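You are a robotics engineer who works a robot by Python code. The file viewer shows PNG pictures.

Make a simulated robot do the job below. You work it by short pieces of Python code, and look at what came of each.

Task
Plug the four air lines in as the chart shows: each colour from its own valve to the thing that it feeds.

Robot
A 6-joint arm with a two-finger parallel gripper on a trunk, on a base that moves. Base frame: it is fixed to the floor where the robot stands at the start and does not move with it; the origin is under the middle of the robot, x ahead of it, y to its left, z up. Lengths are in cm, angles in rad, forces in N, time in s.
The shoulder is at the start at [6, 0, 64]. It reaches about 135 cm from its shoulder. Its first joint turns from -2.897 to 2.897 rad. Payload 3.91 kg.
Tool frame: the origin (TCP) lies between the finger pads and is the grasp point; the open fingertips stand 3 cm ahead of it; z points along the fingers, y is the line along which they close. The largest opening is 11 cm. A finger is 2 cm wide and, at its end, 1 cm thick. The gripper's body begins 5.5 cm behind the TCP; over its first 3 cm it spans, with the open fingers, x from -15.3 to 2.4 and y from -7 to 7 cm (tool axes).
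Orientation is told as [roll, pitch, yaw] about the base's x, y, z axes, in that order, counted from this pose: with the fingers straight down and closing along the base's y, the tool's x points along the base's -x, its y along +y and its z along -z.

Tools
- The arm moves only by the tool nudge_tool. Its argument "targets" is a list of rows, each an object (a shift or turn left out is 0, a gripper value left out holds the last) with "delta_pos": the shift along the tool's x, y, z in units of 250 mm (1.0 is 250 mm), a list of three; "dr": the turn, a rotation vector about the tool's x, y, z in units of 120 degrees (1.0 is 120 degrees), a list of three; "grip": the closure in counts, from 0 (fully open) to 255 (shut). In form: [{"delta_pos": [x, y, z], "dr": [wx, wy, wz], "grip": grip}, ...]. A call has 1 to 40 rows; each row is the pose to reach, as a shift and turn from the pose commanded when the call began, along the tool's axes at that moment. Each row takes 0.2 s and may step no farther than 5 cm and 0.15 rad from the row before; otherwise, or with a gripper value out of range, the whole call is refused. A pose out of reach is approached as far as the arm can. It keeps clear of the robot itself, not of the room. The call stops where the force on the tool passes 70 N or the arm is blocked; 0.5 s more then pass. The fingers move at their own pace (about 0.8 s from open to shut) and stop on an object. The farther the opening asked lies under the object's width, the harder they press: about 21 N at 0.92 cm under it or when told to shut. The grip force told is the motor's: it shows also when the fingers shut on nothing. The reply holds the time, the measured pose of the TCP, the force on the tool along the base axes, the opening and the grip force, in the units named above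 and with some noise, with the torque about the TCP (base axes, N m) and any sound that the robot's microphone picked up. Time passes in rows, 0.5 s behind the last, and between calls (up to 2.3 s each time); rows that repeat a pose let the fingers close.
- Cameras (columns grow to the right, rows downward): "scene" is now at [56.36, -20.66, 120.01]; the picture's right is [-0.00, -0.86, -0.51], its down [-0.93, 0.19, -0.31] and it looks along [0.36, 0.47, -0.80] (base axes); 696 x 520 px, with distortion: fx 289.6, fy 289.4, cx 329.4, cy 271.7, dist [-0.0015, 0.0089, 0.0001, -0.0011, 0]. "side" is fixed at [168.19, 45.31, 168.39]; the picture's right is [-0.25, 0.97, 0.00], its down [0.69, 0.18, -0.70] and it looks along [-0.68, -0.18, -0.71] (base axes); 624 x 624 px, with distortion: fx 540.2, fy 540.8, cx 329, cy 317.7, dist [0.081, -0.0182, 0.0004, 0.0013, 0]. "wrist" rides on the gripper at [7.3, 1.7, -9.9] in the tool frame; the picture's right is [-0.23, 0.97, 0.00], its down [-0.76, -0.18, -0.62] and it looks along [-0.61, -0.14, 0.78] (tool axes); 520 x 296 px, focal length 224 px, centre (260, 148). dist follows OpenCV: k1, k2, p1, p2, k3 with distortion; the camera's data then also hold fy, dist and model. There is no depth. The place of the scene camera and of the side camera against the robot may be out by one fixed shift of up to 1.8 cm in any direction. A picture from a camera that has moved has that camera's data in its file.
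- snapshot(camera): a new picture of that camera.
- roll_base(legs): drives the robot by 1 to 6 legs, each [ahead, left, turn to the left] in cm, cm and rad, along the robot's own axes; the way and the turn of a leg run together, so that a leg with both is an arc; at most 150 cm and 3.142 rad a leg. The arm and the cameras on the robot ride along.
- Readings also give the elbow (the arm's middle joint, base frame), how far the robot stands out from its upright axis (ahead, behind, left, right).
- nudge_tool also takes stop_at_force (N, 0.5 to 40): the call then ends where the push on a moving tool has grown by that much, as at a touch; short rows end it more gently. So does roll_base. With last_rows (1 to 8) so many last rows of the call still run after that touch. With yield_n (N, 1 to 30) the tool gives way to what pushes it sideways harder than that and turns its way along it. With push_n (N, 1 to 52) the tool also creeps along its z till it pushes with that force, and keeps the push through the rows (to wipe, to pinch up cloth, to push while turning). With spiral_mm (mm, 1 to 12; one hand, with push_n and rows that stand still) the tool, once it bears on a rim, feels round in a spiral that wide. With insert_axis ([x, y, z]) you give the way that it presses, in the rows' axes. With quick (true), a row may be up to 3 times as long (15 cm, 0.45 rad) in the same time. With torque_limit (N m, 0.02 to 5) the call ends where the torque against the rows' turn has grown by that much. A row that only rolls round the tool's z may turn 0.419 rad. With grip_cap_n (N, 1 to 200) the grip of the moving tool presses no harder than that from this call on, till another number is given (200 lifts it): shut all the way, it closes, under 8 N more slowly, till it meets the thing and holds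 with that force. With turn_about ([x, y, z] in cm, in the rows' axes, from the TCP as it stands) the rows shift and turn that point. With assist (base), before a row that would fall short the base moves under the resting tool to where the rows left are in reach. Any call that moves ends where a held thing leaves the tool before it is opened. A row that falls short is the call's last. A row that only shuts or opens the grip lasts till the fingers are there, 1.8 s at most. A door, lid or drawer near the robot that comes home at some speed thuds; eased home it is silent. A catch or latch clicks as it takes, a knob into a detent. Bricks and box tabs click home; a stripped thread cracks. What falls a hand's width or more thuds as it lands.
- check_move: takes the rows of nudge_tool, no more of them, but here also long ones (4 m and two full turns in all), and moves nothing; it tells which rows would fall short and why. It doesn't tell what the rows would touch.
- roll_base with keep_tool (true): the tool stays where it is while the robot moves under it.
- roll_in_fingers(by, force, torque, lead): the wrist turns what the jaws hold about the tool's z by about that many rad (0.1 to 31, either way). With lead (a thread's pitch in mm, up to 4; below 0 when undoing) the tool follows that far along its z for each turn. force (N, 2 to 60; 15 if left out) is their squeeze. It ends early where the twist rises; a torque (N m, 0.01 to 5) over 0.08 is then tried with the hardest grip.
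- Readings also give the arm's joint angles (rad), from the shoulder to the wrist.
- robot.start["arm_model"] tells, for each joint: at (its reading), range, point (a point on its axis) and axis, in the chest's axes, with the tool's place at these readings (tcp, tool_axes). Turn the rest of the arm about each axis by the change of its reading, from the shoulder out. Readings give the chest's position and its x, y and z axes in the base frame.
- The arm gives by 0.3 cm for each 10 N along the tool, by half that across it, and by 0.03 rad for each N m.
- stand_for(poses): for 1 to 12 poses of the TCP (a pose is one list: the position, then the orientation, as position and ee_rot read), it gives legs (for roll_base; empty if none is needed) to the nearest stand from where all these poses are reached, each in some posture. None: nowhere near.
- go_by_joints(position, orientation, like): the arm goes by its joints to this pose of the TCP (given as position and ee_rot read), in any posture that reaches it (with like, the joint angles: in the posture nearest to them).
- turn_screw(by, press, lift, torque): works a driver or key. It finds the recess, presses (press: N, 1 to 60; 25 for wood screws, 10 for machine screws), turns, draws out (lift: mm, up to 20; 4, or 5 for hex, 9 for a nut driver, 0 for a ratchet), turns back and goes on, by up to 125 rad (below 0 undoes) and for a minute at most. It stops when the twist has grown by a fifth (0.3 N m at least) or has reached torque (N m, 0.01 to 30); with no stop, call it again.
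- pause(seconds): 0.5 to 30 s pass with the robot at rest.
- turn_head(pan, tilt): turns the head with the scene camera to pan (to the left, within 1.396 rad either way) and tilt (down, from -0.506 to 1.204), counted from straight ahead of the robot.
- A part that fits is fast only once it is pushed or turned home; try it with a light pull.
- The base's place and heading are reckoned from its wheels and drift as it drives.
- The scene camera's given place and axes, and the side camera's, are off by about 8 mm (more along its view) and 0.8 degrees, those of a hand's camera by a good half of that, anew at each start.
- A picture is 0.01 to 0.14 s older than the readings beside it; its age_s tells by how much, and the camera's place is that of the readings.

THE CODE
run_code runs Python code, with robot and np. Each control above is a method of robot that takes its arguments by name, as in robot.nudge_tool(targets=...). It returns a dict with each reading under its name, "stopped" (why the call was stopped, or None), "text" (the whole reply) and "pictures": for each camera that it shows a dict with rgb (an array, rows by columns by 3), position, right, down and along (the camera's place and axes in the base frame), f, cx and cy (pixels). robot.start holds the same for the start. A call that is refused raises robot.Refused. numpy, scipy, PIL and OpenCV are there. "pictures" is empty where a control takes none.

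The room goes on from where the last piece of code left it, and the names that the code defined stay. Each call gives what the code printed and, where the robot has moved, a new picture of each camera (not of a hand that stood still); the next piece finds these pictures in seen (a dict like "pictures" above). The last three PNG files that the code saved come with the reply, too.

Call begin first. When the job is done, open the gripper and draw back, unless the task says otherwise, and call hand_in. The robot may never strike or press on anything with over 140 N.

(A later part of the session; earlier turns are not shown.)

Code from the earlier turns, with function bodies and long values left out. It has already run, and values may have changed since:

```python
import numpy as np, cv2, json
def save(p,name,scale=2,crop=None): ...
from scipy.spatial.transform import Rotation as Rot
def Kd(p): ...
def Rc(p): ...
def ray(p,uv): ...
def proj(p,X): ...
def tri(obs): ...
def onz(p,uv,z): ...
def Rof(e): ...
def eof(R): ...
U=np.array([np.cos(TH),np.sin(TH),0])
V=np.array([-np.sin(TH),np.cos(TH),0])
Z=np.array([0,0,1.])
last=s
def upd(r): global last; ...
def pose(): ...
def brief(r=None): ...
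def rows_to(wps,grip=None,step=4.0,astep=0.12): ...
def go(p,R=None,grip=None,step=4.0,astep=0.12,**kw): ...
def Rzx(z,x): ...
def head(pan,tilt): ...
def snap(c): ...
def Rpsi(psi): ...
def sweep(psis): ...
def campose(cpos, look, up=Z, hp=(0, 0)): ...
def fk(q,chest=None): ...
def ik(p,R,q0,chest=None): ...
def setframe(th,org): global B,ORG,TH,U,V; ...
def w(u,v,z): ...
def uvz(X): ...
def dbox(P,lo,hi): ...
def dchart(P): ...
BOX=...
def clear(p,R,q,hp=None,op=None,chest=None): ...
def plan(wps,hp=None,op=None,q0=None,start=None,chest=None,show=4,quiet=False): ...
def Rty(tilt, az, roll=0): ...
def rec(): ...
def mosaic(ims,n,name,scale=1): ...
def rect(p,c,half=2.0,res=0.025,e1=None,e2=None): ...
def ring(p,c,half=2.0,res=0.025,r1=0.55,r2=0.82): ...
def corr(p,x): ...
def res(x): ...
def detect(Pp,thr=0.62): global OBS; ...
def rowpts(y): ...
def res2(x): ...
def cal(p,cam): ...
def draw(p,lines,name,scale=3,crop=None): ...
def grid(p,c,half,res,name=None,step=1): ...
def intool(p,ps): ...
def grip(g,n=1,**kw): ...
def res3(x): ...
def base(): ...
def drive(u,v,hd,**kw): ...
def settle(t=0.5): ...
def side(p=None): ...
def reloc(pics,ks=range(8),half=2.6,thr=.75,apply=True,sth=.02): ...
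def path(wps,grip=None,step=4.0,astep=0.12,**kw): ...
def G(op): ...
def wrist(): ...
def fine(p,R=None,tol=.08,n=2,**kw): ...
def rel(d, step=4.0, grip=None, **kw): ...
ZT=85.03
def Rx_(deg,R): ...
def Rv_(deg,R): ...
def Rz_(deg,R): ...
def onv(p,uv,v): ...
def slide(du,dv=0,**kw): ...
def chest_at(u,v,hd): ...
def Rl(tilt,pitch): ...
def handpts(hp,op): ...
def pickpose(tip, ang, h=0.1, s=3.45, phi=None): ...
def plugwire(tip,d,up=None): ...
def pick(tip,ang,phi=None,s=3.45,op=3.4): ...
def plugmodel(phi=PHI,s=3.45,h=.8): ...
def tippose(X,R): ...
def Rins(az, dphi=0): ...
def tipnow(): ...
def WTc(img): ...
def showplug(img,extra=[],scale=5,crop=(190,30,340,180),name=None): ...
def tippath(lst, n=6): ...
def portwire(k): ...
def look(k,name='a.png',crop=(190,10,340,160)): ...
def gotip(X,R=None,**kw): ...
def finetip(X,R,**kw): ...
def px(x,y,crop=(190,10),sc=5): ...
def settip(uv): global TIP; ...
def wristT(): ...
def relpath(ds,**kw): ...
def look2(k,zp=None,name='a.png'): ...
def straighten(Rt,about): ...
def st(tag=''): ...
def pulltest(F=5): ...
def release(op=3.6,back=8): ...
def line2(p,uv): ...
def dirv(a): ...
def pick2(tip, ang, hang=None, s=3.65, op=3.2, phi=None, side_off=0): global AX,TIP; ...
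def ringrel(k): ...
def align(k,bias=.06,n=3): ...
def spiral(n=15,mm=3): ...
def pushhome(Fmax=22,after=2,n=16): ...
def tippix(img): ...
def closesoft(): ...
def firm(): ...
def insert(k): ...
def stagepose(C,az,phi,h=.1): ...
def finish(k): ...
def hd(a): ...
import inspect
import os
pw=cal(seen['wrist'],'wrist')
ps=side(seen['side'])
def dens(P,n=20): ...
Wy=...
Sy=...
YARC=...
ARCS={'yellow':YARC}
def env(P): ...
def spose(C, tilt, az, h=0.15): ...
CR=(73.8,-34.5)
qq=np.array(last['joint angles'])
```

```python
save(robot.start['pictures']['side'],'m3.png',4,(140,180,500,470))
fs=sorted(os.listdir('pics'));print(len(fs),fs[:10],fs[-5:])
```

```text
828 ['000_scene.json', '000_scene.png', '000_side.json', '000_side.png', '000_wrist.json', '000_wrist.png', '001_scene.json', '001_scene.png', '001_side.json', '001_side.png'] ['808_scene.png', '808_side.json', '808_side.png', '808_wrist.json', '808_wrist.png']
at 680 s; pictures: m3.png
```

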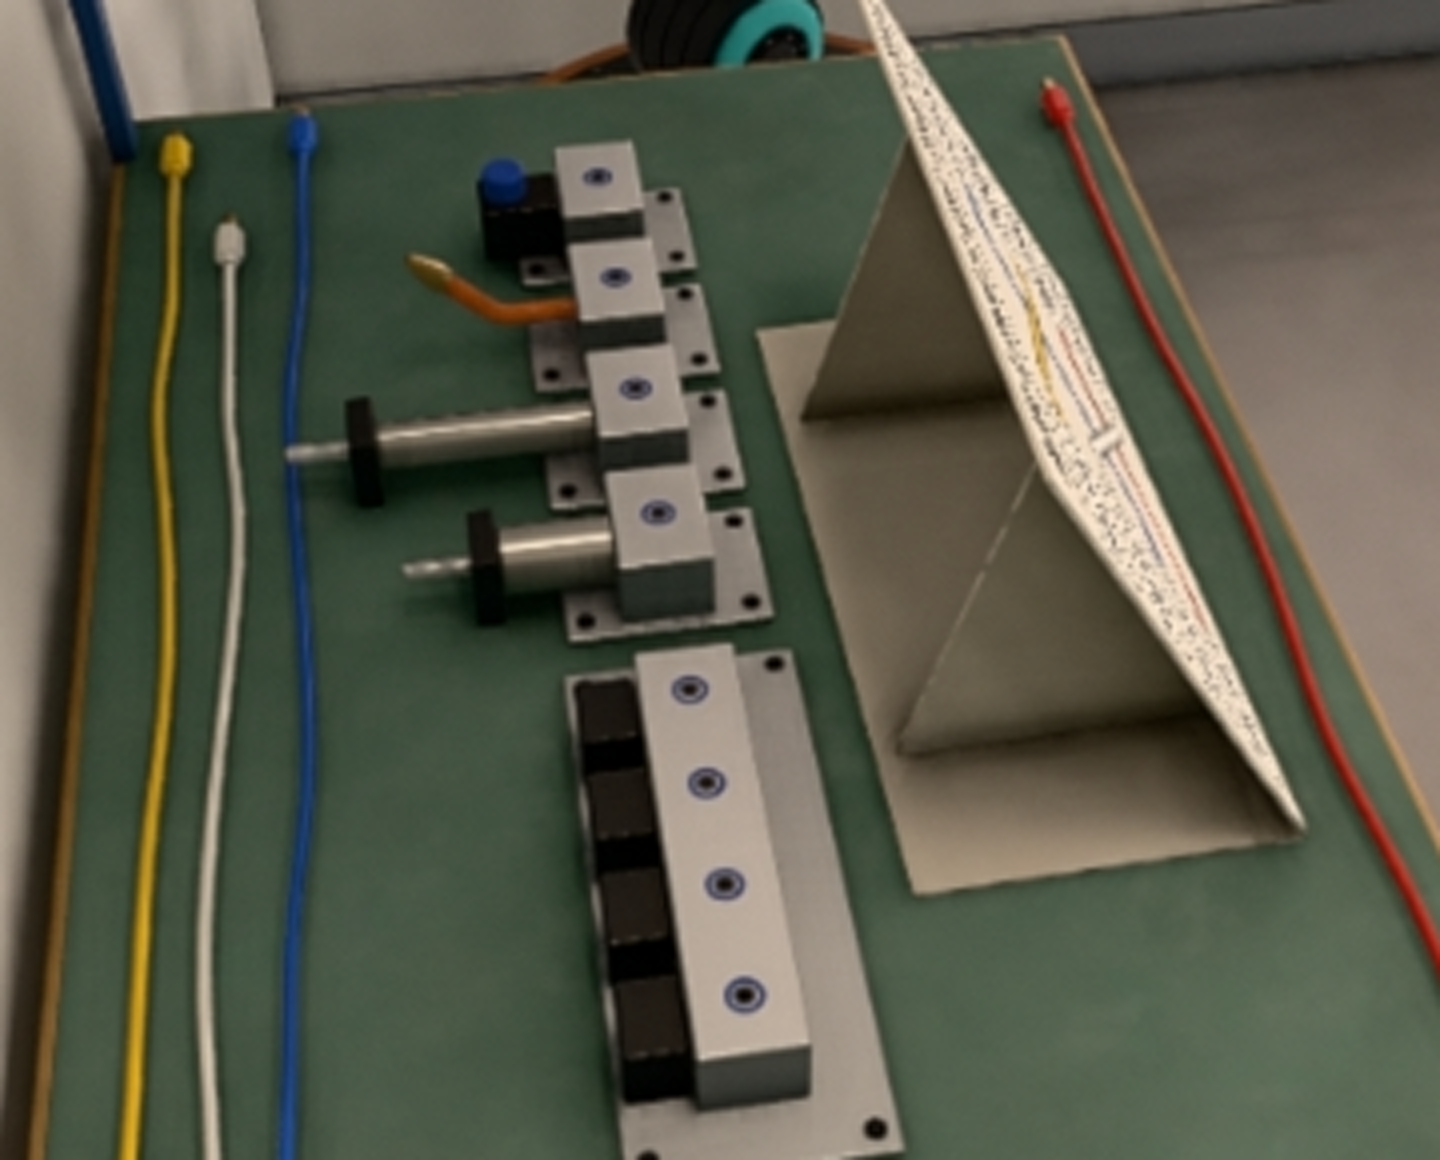

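```python
p,R=spose(CR,-2,-42)
wp=[(w(68,-21,105),Rty(38,-15)),(w(70,-31,104),Rty(12,-30)),(p+10*Z,R),(p+5*Z,R)]
r=plan(wp,op=3.2,show=6)
if r['min']>1.8:
    path(wp,step=2.5,astep=.1,grip=G(3.2));settle();brief()
    grid(wrist(),w(73.8,-34.5,85.8),5,.0125,'m3.png')
```

```text
plan: lim 0.52 err 0.00 jump 0.12 [('fing-nozzle', 2.6), ('head-wall', 3.1), ('fing-long', 3.7), ('fing-table', 5.2), ('head-sign', 5.4), ('fing-rod', 5.5)] q [0.31 0.23 0.   1.55 0.01 1.4  0.24]
t 684.7 uvz [ 73.62 -34.32  93.41] rot [-0.005, 0.034, -0.314] F [-0.9, -0.2, -0.3] T [0.0, 0.02, -0.01] open 3.21 gf 0.1 stop None
at 685 s; pictures: scene, wrist, side, m3.png
```

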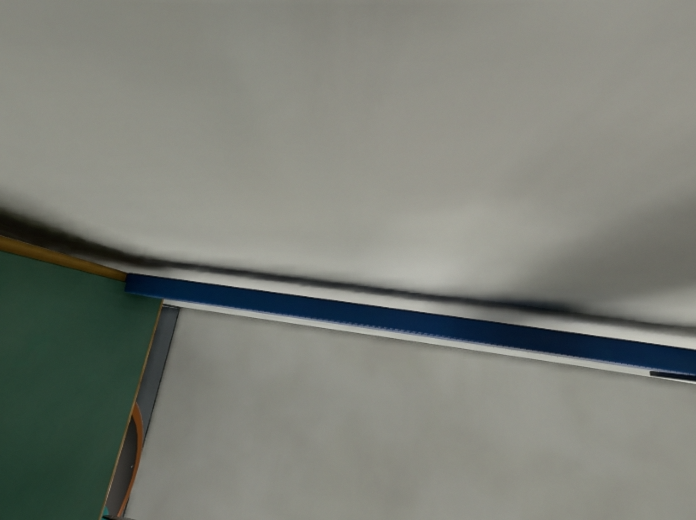

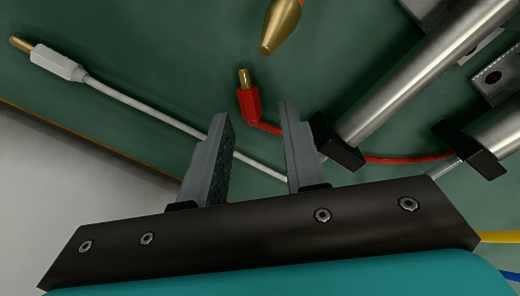

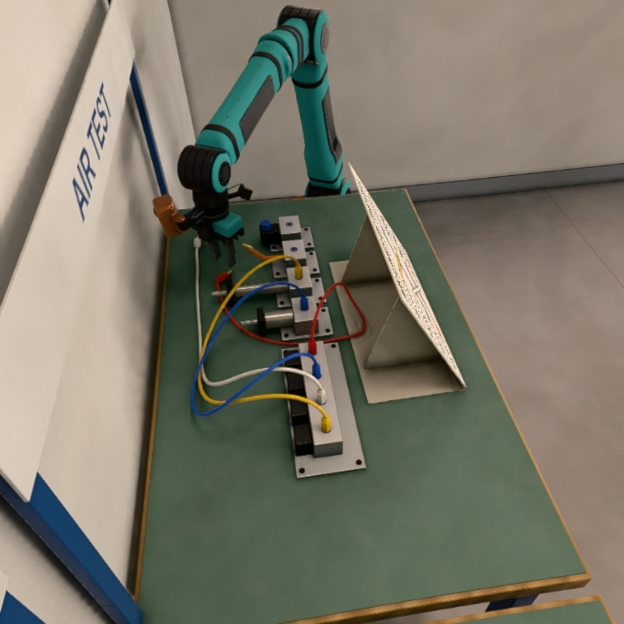

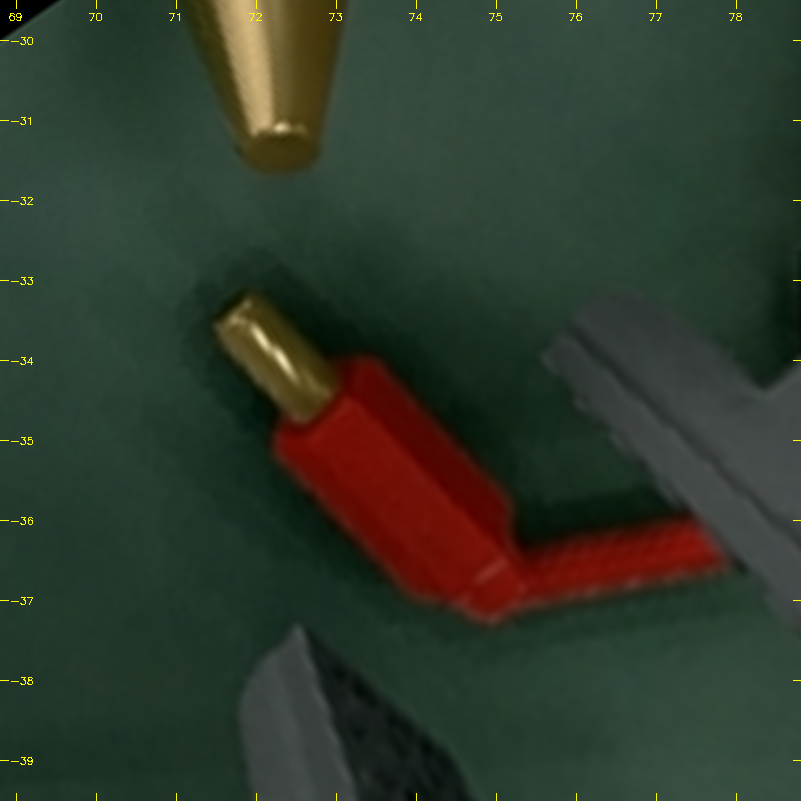

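```python
CR=(73.62,-35.35)
p,R=spose(CR,-2,-44)
r=plan([(p+2*Z,R),(p,R)],op=3.2,show=6)
fine(p+2*Z,R,step=1,n=1);brief()
go(p+.25*Z,R,step=.4,stop_at_force=4);settle();brief()
im1=snap('wrist')['rgb'][30:220,170:360]
if not last['stopped']:
    grip(255,3,grip_cap_n=10);settle(1);brief()
im2=snap('wrist')['rgb'][30:220,170:360]
mosaic([im1,im2],2,'m3.png',4)
```

```text
plan: lim 0.64 err 0.00 jump 0.03 [('fing-table', 0.2), ('head-wall', 2.4), ('fing-nozzle', 2.7), ('body-nozzle', 2.8), ('fing-long', 3.6), ('body-long', 4.1)] q [0.33 0.25 0.   1.62 0.01 1.31 0.26]
t 687.6 uvz [ 73.76 -35.19  90.2 ] rot [-0.001, 0.034, -0.349] F [0.1, 0.0, -0.1] T [-0.01, 0.0, 0.0] open 3.21 gf 0.1 stop None
t 689.7 uvz [ 73.84 -35.52  88.54] rot [-0.001, 0.034, -0.349] F [0.6, 0.1, 1.2] T [0.01, -0.02, -0.01] open 3.21 gf 0.1 stop None
t 692.3 uvz [ 73.82 -35.53  88.53] rot [0.007, 0.041, -0.349] F [-0.4, 0.6, 0.2] T [0.01, -0.02, -0.02] open 1.65 gf 9.5 stop None
at 692 s; pictures: scene, wrist, side, m3.png
```

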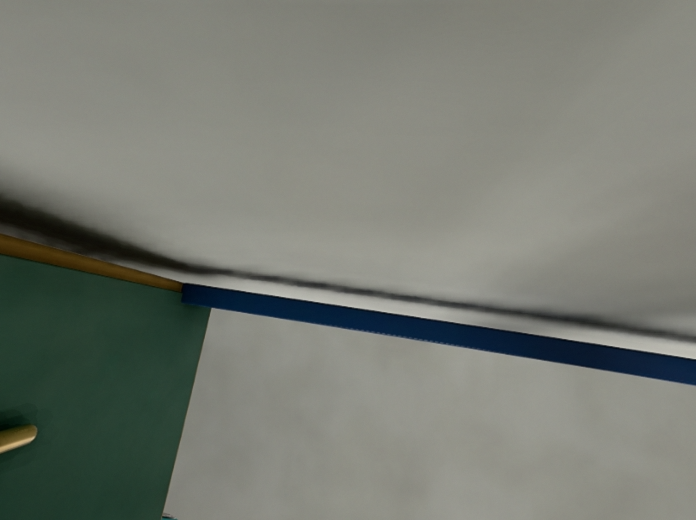

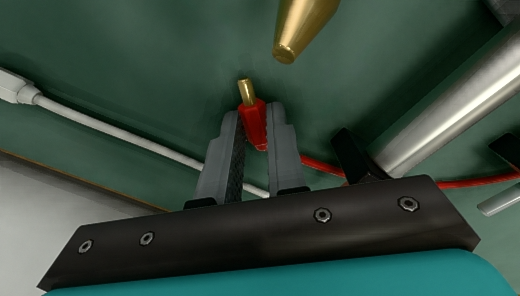

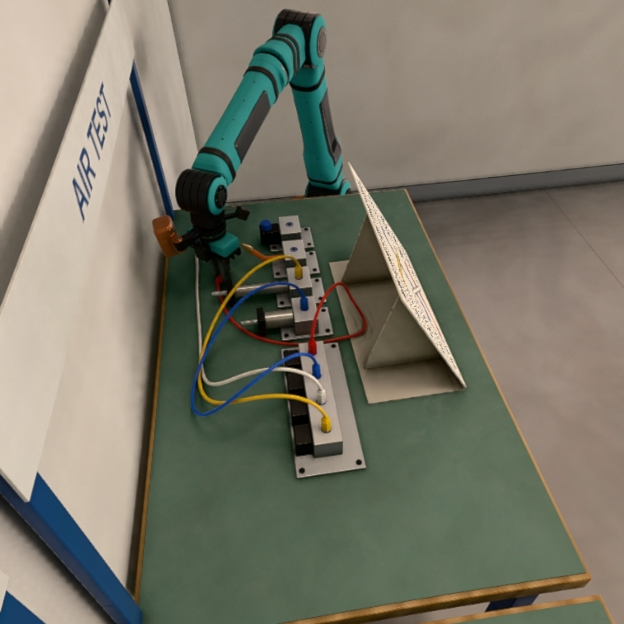

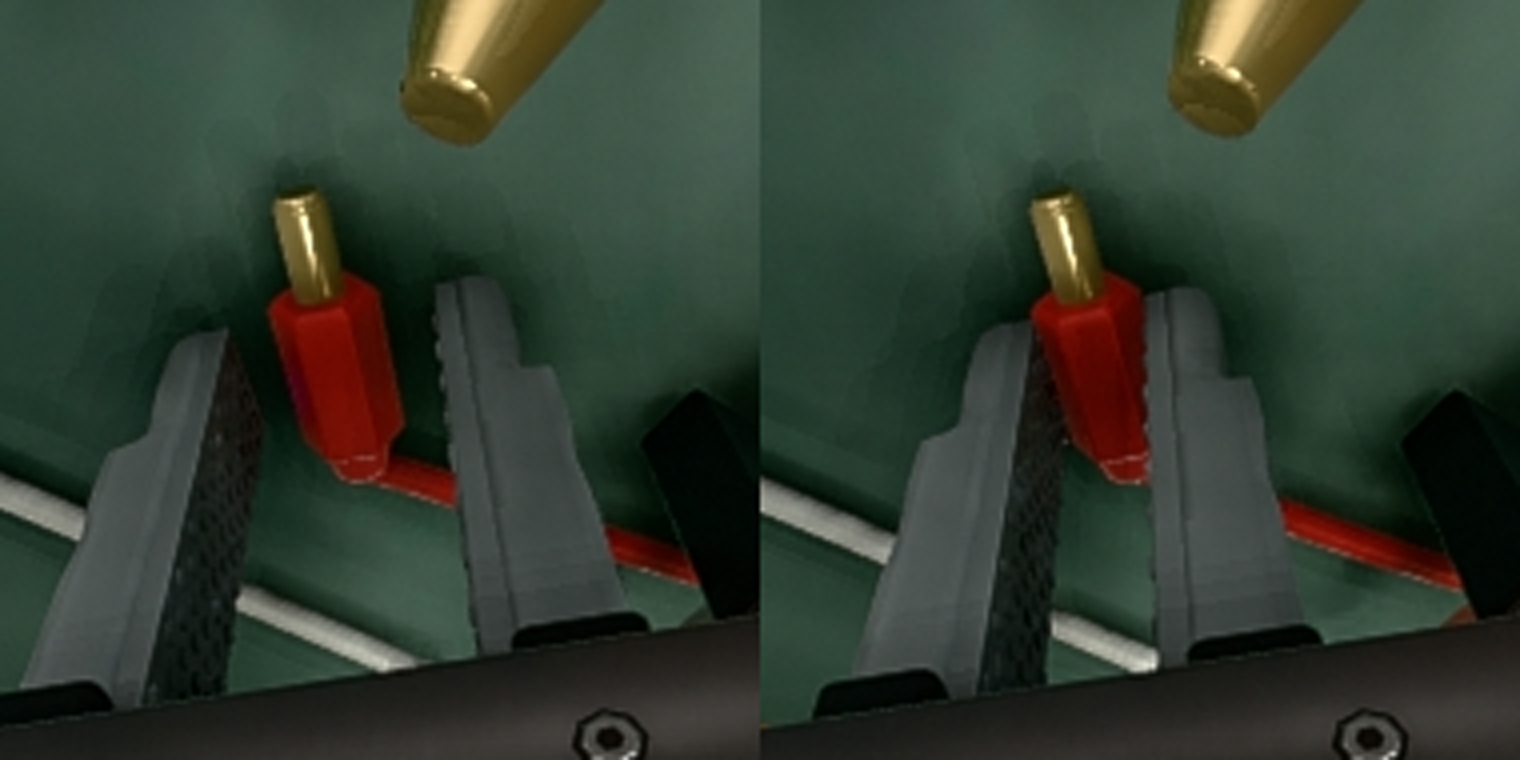

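```python
grip(G(2.6),1);rel(-.6*Z,step=.08,stop_at_force=2.5);brief()
grip(255,3,grip_cap_n=10);settle(1);brief()
rel(.9*Z,step=.25);brief()
grip(255,3,grip_cap_n=200);settle(1);brief()
ims=[snap('wrist')['rgb']]
P,R=pose()
wp=[(P-.5*V,Rty(-2,-15)),(P-1.2*V,Rty(-2,10))]
r=plan(wp,show=6)
if r['min']>.4 and last['opening']>1.3:
    path(wp[:1],step=.5,astep=.07);brief();ims.append(snap('wrist')['rgb'])
    path(wp[1:],step=.5,astep=.07);brief();ims.append(snap('wrist')['rgb'])
mosaic(ims,2,'m3.png',1.5)
```

```text
t 695.2 uvz [ 73.69 -35.54  87.96] rot [0.005, 0.043, -0.349] F [1.2, 0.0, 1.2] T [-0.07, 0.03, -0.02] open 2.53 gf 0.6 stop stopped in row 8: the force on the tool changed by as much as was asked; the commanded pose now lies on the row's line, as far along as the tool got
t 697.4 uvz [ 73.68 -35.54  87.95] rot [0.004, 0.035, -0.352] F [0.0, -1.3, 0.6] T [-0.04, -0.02, -0.02] open 1.61 gf 9.9 stop None
t 698.5 uvz [ 73.68 -35.5   88.92] rot [0.005, 0.034, -0.349] F [-0.1, -0.3, -0.5] T [0.01, -0.04, -0.01] open 1.61 gf 10.1 stop None
t 700.1 uvz [ 73.71 -35.51  88.92] rot [0.005, 0.037, -0.352] F [-0.4, 0.2, -0.4] T [0.0, 0.04, 0.02] open 1.61 gf 21.0 stop None
 plan: lim 0.68 err 0.01 jump 0.09 [('fing-table', 0.9), ('body-nozzle', 1.3), ('head-wall', 1.5), ('fing-nozzle', 3.4), ('fing-long', 4.2), ('body-long', 4.8)] q [ 0.33  0.25  0.    1.59 -0.02  1.32 -0.68]
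t 702.1 uvz [ 73.67 -35.85  88.81] rot [0.002, 0.038, 0.152] F [-0.3, 0.2, -0.2] T [0.03, 0.01, 0.0] open 1.61 gf 21.2 stop None
t 703.9 uvz [ 73.95 -36.86  89.02] rot [0.0, 0.036, 0.592] F [-0.5, -0.8, -0.1] T [0.0, 0.03, 0.01] open 1.62 gf 20.5 stop None
at 704 s; pictures: scene, wrist, side, m3.png
```

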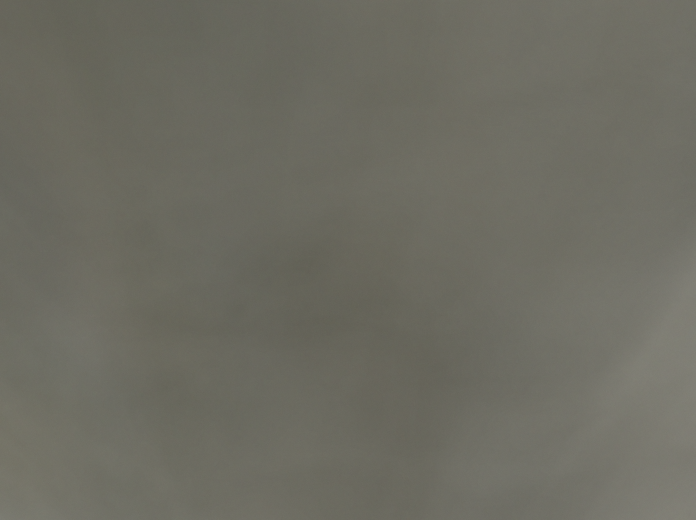

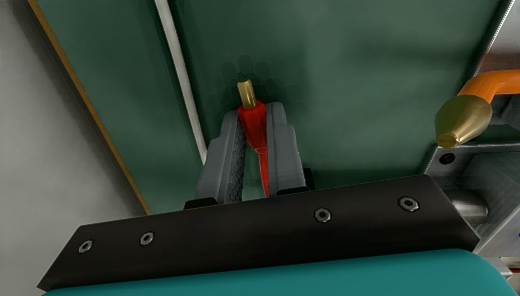

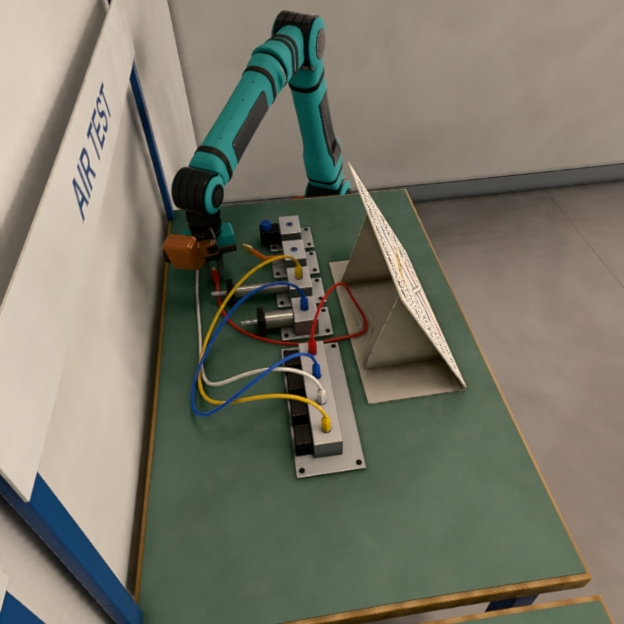

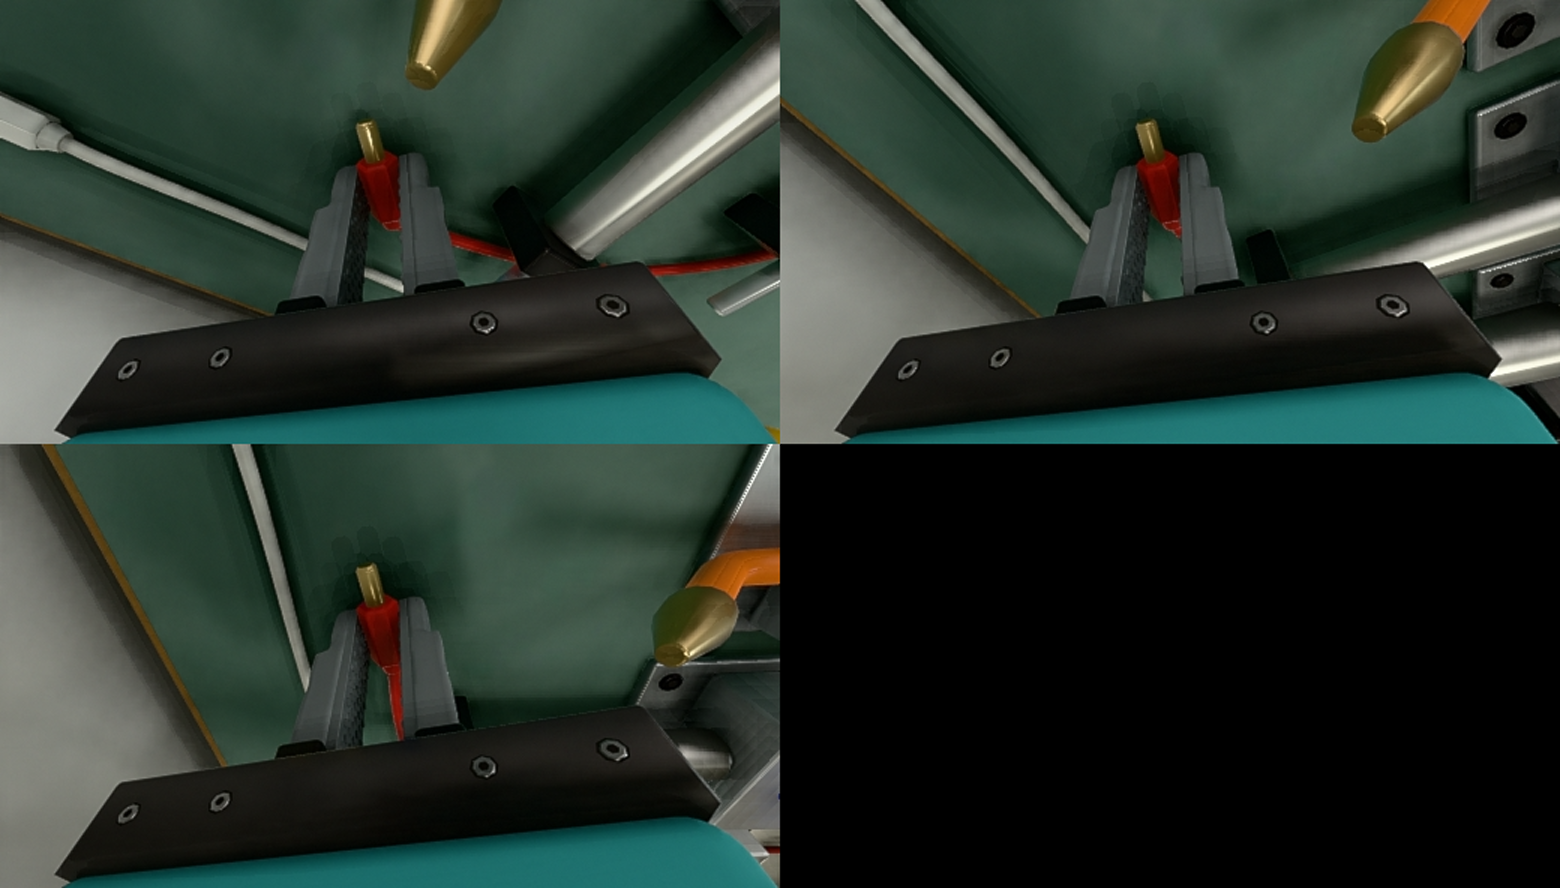

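```python
wpA=[(w(74.5,-39,89.5),Rty(0,14)),(w(76,-41.8,89.6),Rty(0,18))]
wpB=[(w(75.5,-42,93),Rty(0,18)),(w(73,-41.5,98),Rty(0,15))]
wpC=[(w(67,-38,99),Rty(0,10)),(w(60,-36.5,94),Rty(0,5)),(w(59.3,-36.5,88.3),Rty(0,5))]
for hp in[(-1.39,.6),(-.7,.6),(0,.6),(0,0),(.5,.6),(.9,.6),(1.39,.6),(0,-.4)]:
    print(hp,end='');r=plan(wpA+wpB+wpC,hp=hp,show=6)
```

```text
(-1.39, 0.6) plan: lim 0.55 err 0.00 jump 0.10 [('head-wall', -0.9), ('fing-table', 0.3), ('fore-sign', 0.7), ('body-sign', 1.2), ('body-wall', 1.2), ('fore-wall', 2.5)] q [ 0.45  0.05  0.    1.87  0.    1.23 -0.72]
(-0.7, 0.6) plan: lim 0.55 err 0.00 jump 0.10 [('fing-table', 0.3), ('head-wall', 0.6), ('fore-sign', 0.7), ('body-sign', 1.2), ('body-wall', 1.2), ('fore-wall', 2.5)] q [ 0.45  0.05  0.    1.87  0.    1.23 -0.72]
(0, 0.6) plan: lim 0.55 err 0.00 jump 0.10 [('fing-table', 0.3), ('fore-sign', 0.7), ('body-sign', 1.2), ('body-wall', 1.2), ('head-long', 1.9), ('fore-wall', 2.5)] q [ 0.45  0.05  0.    1.87  0.    1.23 -0.72]
(0, 0) plan: lim 0.55 err 0.00 jump 0.10 [('fing-table', 0.3), ('head-nozzle', 0.4), ('fore-sign', 0.7), ('head-long', 1.2), ('body-sign', 1.2), ('body-wall', 1.2)] q [ 0.45  0.05  0.    1.87  0.    1.23 -0.72]
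(0.5, 0.6) plan: lim 0.55 err 0.00 jump 0.10 [('fing-table', 0.3), ('fore-sign', 0.7), ('body-sign', 1.2), ('body-wall', 1.2), ('head-long', 1.8), ('fore-wall', 2.5)] q [ 0.45  0.05  0.    1.87  0.    1.23 -0.72]
(0.9, 0.6) plan: lim 0.55 err 0.00 jump 0.10 [('fing-table', 0.3), ('fore-sign', 0.7), ('body-sign', 1.2), ('body-wall', 1.2), ('fore-wall', 2.5), ('body-nozzle', 3.0)] q [ 0.45  0.05  0.    1.87  0.    1.23 -0.72]
(1.39, 0.6) plan: lim 0.55 err 0.00 jump 0.10 [('fing-table', 0.3), ('fore-sign', 0.7), ('body-sign', 1.2), ('body-wall', 1.2), ('fore-wall', 2.5), ('body-nozzle', 3.0)] q [ 0.45  0.05  0.    1.87  0.    1.23 -0.72]
(0, -0.4) plan: lim 0.55 err 0.00 jump 0.10 [('head-yellow', -1.3), ('head-blueG', -0.4), ('fing-table', 0.3), ('head-nozzle', 0.3), ('fore-sign', 0.7), ('body-sign', 1.2)] q [ 0.45  0.05  0.    1.87  0.    1.23 -0.72]
at 704 s; pictures: none, as the robot has not moved
```

```python
def lean(R,deg): return Rot.from_rotvec(-U*np.radians(deg)).as_matrix()@R
P,R=pose();q=np.array(last['joint angles'])
for pan in np.linspace(-1.39,1.39,9):
    c=clear(P,R,q,hp=(pan,.6));o=sorted([(d,k) for k,d in c.items() if k[0]=='head'])[:2];print(round(pan,2),[(b,round(float(d),1)) for d,(a,b) in o])
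wpA=[(w(74.5,-38.7,89.5),lean(Rty(0,14),4)),(w(76,-41.4,89.7),lean(Rty(0,18),9))]
wpB=[(w(75.5,-41.5,93),lean(Rty(0,18),11)),(w(73,-41,97.5),lean(Rty(0,15),12))]
wpC=[(w(67,-38,98),lean(Rty(0,10),7)),(w(61,-36.5,94),Rty(0,5)),(w(59.3,-36.5,90),Rty(0,5))]
r=plan(wpA+wpB+wpC,hp=(1.39,.6),show=9)
```

```text
-1.39 [('wall', 3.3), ('blueG', 5.3)]
-1.04 [('wall', 3.4), ('blueG', 5.3)]
-0.7 [('rod', 3.6), ('long', 4.6)]
-0.35 [('long', 1.3), ('rod', 2.6)]
0.0 [('long', 1.3), ('rod', 3.1)]
0.35 [('long', 0.9), ('rod', 2.6)]
0.7 [('long', 1.6), ('nozzle', 3.6)]
1.04 [('nozzle', 3.2), ('long', 3.5)]
1.39 [('yellow', 3.1), ('nozzle', 4.6)]
 plan: lim 0.66 err 0.00 jump 0.05 [('fing-table', 1.2), ('body-nozzle', 1.9), ('body-wall', 3.1), ('head-yellow', 3.5), ('head-blueG', 4.2), ('head-nozzle', 4.4), ('fing-long', 5.0), ('fing-rod', 5.1), ('fore-sign', 5.2)] q [ 0.45  0.04  0.    1.84  0.    1.26 -0.72]
at 704 s; pictures: none, as the robot has not moved
```

```python
def sweepmin(p,R):
    q,e=ik(p,R,np.array(last['joint angles']));best={}
    for pan in np.linspace(-1.39,1.39,13):
        for k,d in clear(p,R,q,hp=(pan,.6)).items(): best[k]=min(best.get(k,99),d)
    return [(a+'-'+b,round(float(d),1)) for d,(a,b) in sorted([(d,k) for k,d in best.items()])[:5]]
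for c in[((73,-38,89.6),8,12),((72,-38,89.6),12,12),((71,-38,90),10,12),((72,-38,90.2),10,15)]:
    print(c,sweepmin(w(*c[0]),Rty(c[1],c[2])))
```

```text
((73, -38, 89.6), 8, 12) [('fing-table', 1.5), ('head-wall', 1.9), ('body-nozzle', 2.5), ('head-nozzle', 2.5), ('head-long', 2.9)]
((72, -38, 89.6), 12, 12) [('fing-table', 1.5), ('head-wall', 1.6), ('head-nozzle', 1.9), ('body-nozzle', 2.6), ('head-long', 4.0)]
((71, -38, 90), 10, 12) [('head-wall', 1.8), ('head-nozzle', 1.8), ('fing-table', 1.9), ('body-nozzle', 3.2), ('head-long', 4.7)]
((72, -38, 90.2), 10, 15) [('head-wall', 2.0), ('fing-table', 2.1), ('head-nozzle', 2.2), ('body-nozzle', 3.2), ('head-long', 4.2)]
at 704 s; pictures: none, as the robot has not moved
```

```python
go(w(72.6,-37.8,90),Rty(9,14),step=.5,astep=.05);brief()
head(1.39,.6);brief()
r=plan(wpA,show=5)
if r['min']>.9 and last['opening']>1.3:
    path(wpA,step=.6,astep=.05);settle();brief()
save(snap('side'),'m3.png',5,(150,200,380,440))
```

```text
t 705.5 uvz [ 72.52 -37.67  89.75] rot [-0.01, -0.155, 0.668] F [0.3, -0.3, -0.2] T [-0.01, -0.02, -0.02] open 1.62 gf 21.0 stop None
t 708.6 uvz [ 72.54 -37.65  89.8 ] rot [-0.01, -0.155, 0.668] F [1.1, 0.1, 0.2] T [-0.01, -0.02, 0.05] open 1.6 gf 20.7 stop None
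 plan: lim 0.74 err 0.00 jump 0.09 [('fing-table', 1.4), ('body-nozzle', 2.3), ('body-wall', 3.1), ('head-yellow', 3.8), ('head-nozzle', 4.2)] q [ 0.34  0.29  0.    1.54 -0.14  1.24 -0.79]
t 711.7 uvz [ 75.98 -41.64  89.9 ] rot [-0.144, 0.046, 0.729] F [0.4, -0.6, -0.2] T [0.04, -0.04, 0.0] open 1.6 gf 21.4 stop None
at 712 s; pictures: scene, wrist, side, m3.png
```

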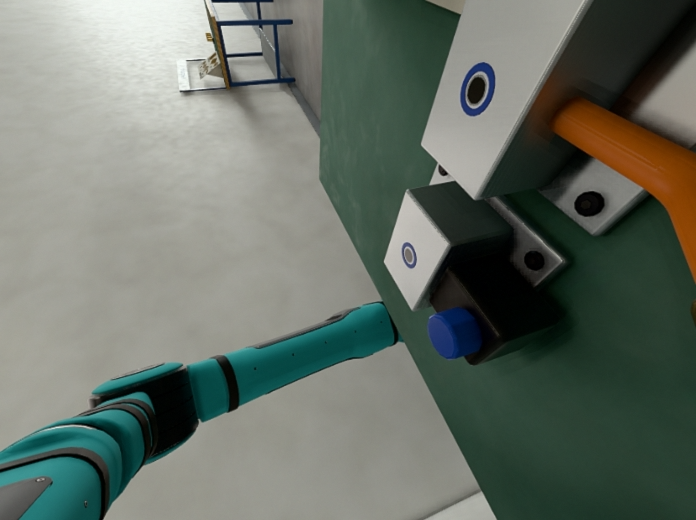

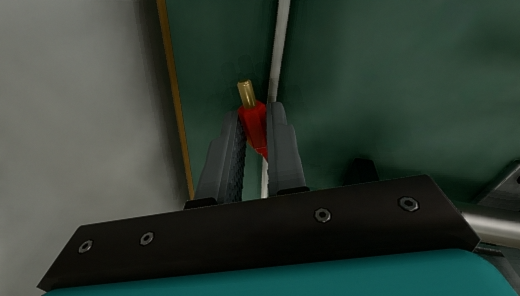

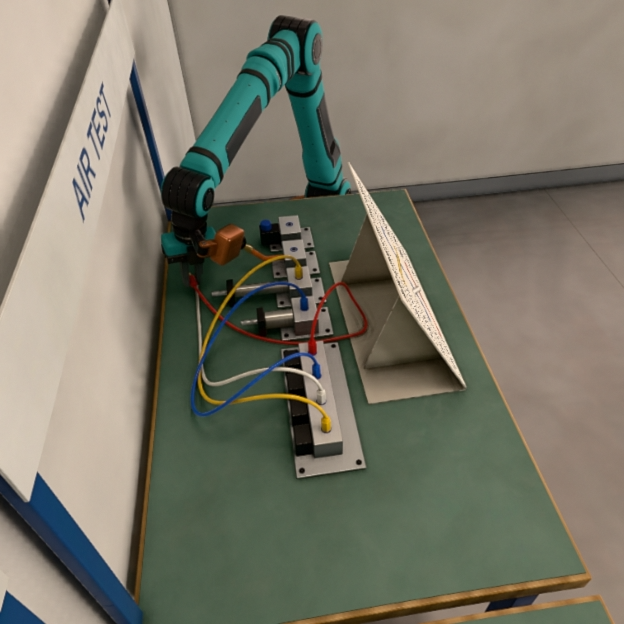

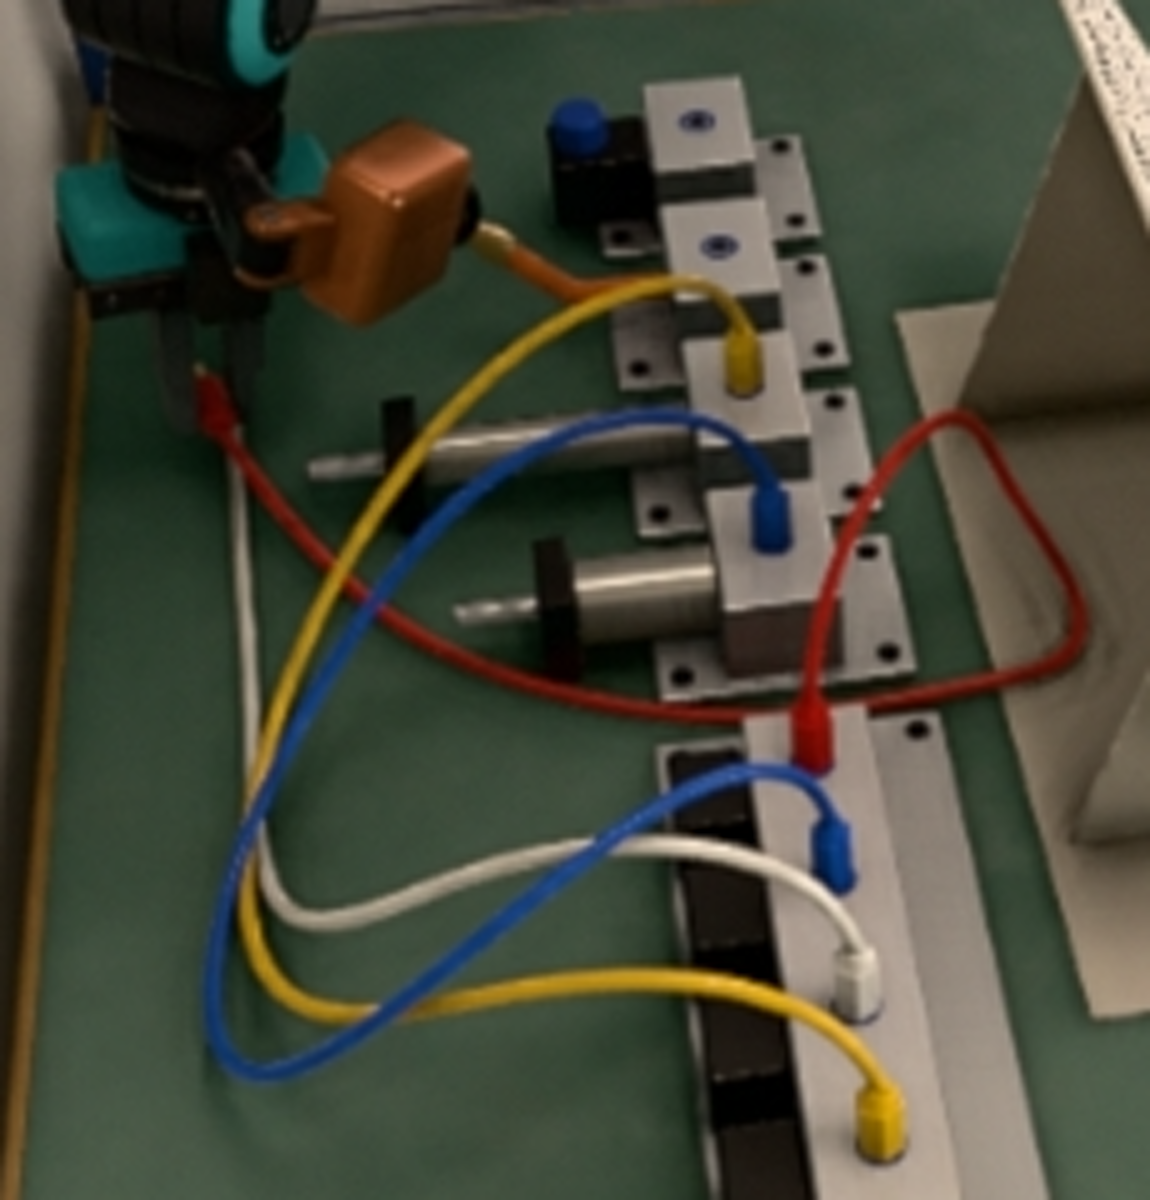

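```python
wpB=[(w(76,-41.5,94),lean(Rty(0,20),13)),(w(76.5,-40.5,102),lean(Rty(-8,22),15))]
r=plan(wpB,show=6)
if r['min']>1.2 and last['opening']>1.3:
    path(wpB,step=.9,astep=.05);settle();brief()
save(snap('side'),'m3.png',5,(150,200,380,440))
```

```text
plan: lim 0.50 err 0.00 jump 0.08 [('body-wall', 3.2), ('fing-table', 3.7), ('head-yellow', 4.7), ('head-blueG', 5.2), ('body-nozzle', 5.2), ('fing-rod', 5.5)] q [ 0.28  0.29  0.    1.32 -0.34  1.51 -0.8 ]
t 715.3 uvz [ 76.34 -40.54 101.97] rot [-0.247, 0.226, 0.757] F [0.5, 0.1, -0.1] T [0.0, 0.02, -0.01] open 1.6 gf 21.4 stop None
at 715 s; pictures: scene, wrist, side, m3.png
```

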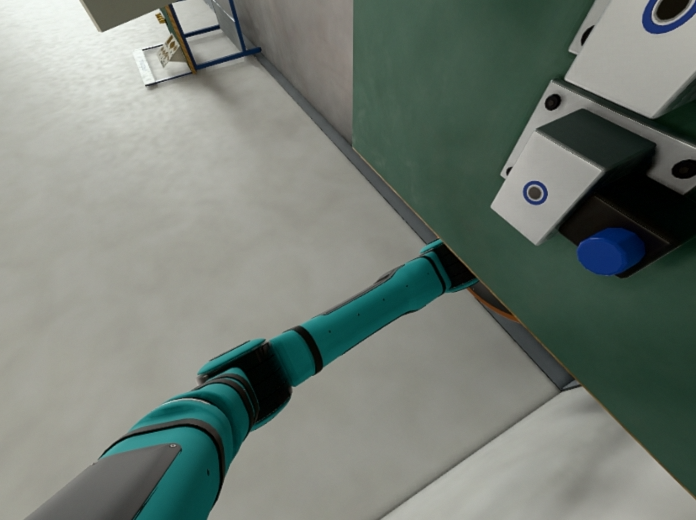

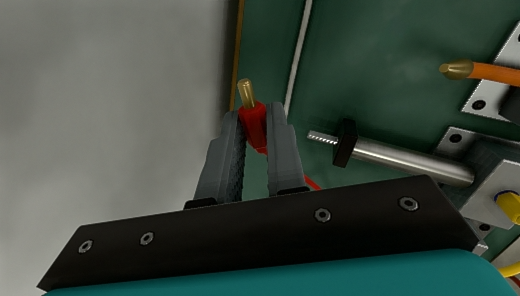

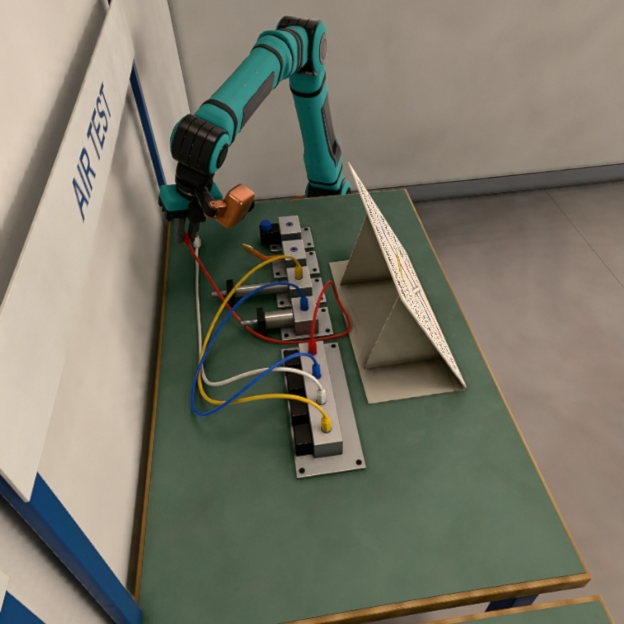

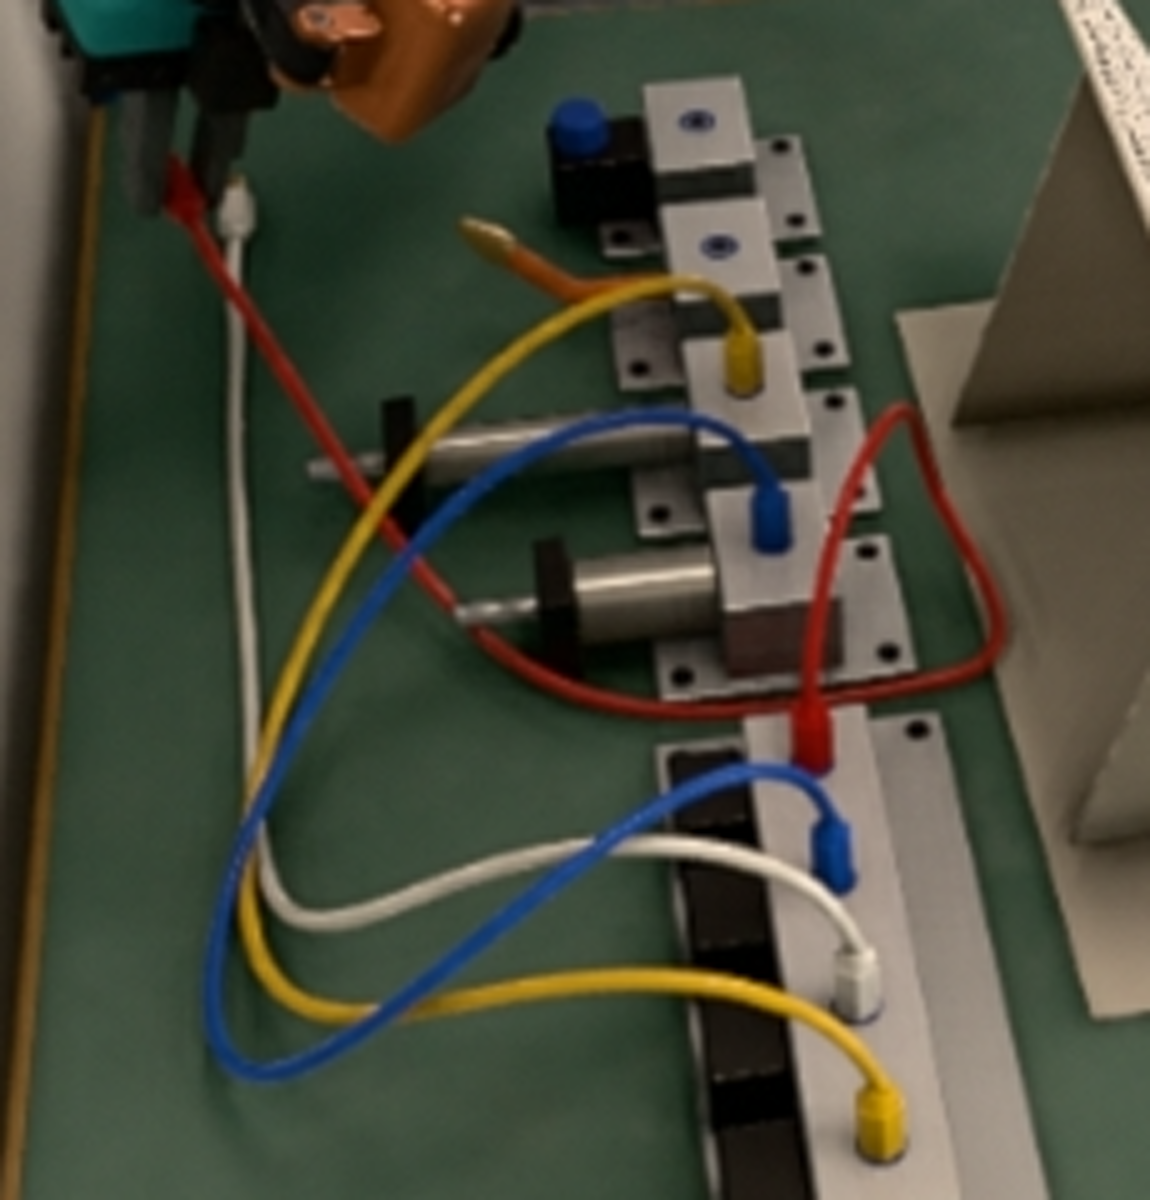

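```python
wpB=[(w(82,-40.5,103),lean(Rty(-8,24),15)),(w(85,-39.5,109),lean(Rty(-12,25),18))]
r=plan(wpB,show=6)
ims=[]
if r['min']>1.2 and last['opening']>1.3:
    for x in wpB:
        path([x],step=.9,astep=.05);settle();brief();ims.append(snap('side')['rgb'][180:440,150:380])
mosaic(ims,2,'m3.png',4)
```

```text
plan: lim 0.27 err 0.00 jump 0.08 [('body-sign', 4.9), ('body-wall', 5.3), ('fore-sign', 6.3), ('fing-wall', 7.3), ('head-blueG', 7.3), ('mount-blueG', 7.8)] q [ 0.2   0.47  0.    0.95 -0.45  1.74 -0.86]
t 717.8 uvz [ 82.02 -40.52 103.  ] rot [-0.25, 0.245, 0.789] F [-0.7, -0.6, -1.1] T [0.01, -0.03, 0.01] open 1.6 gf 20.9 stop None
t 720.4 uvz [ 85.06 -39.4  108.99] rot [-0.298, 0.332, 0.776] F [-0.3, -1.1, 0.2] T [-0.02, 0.0, -0.02] open 1.6 gf 21.5 stop None
at 720 s; pictures: scene, wrist, side, m3.png
```

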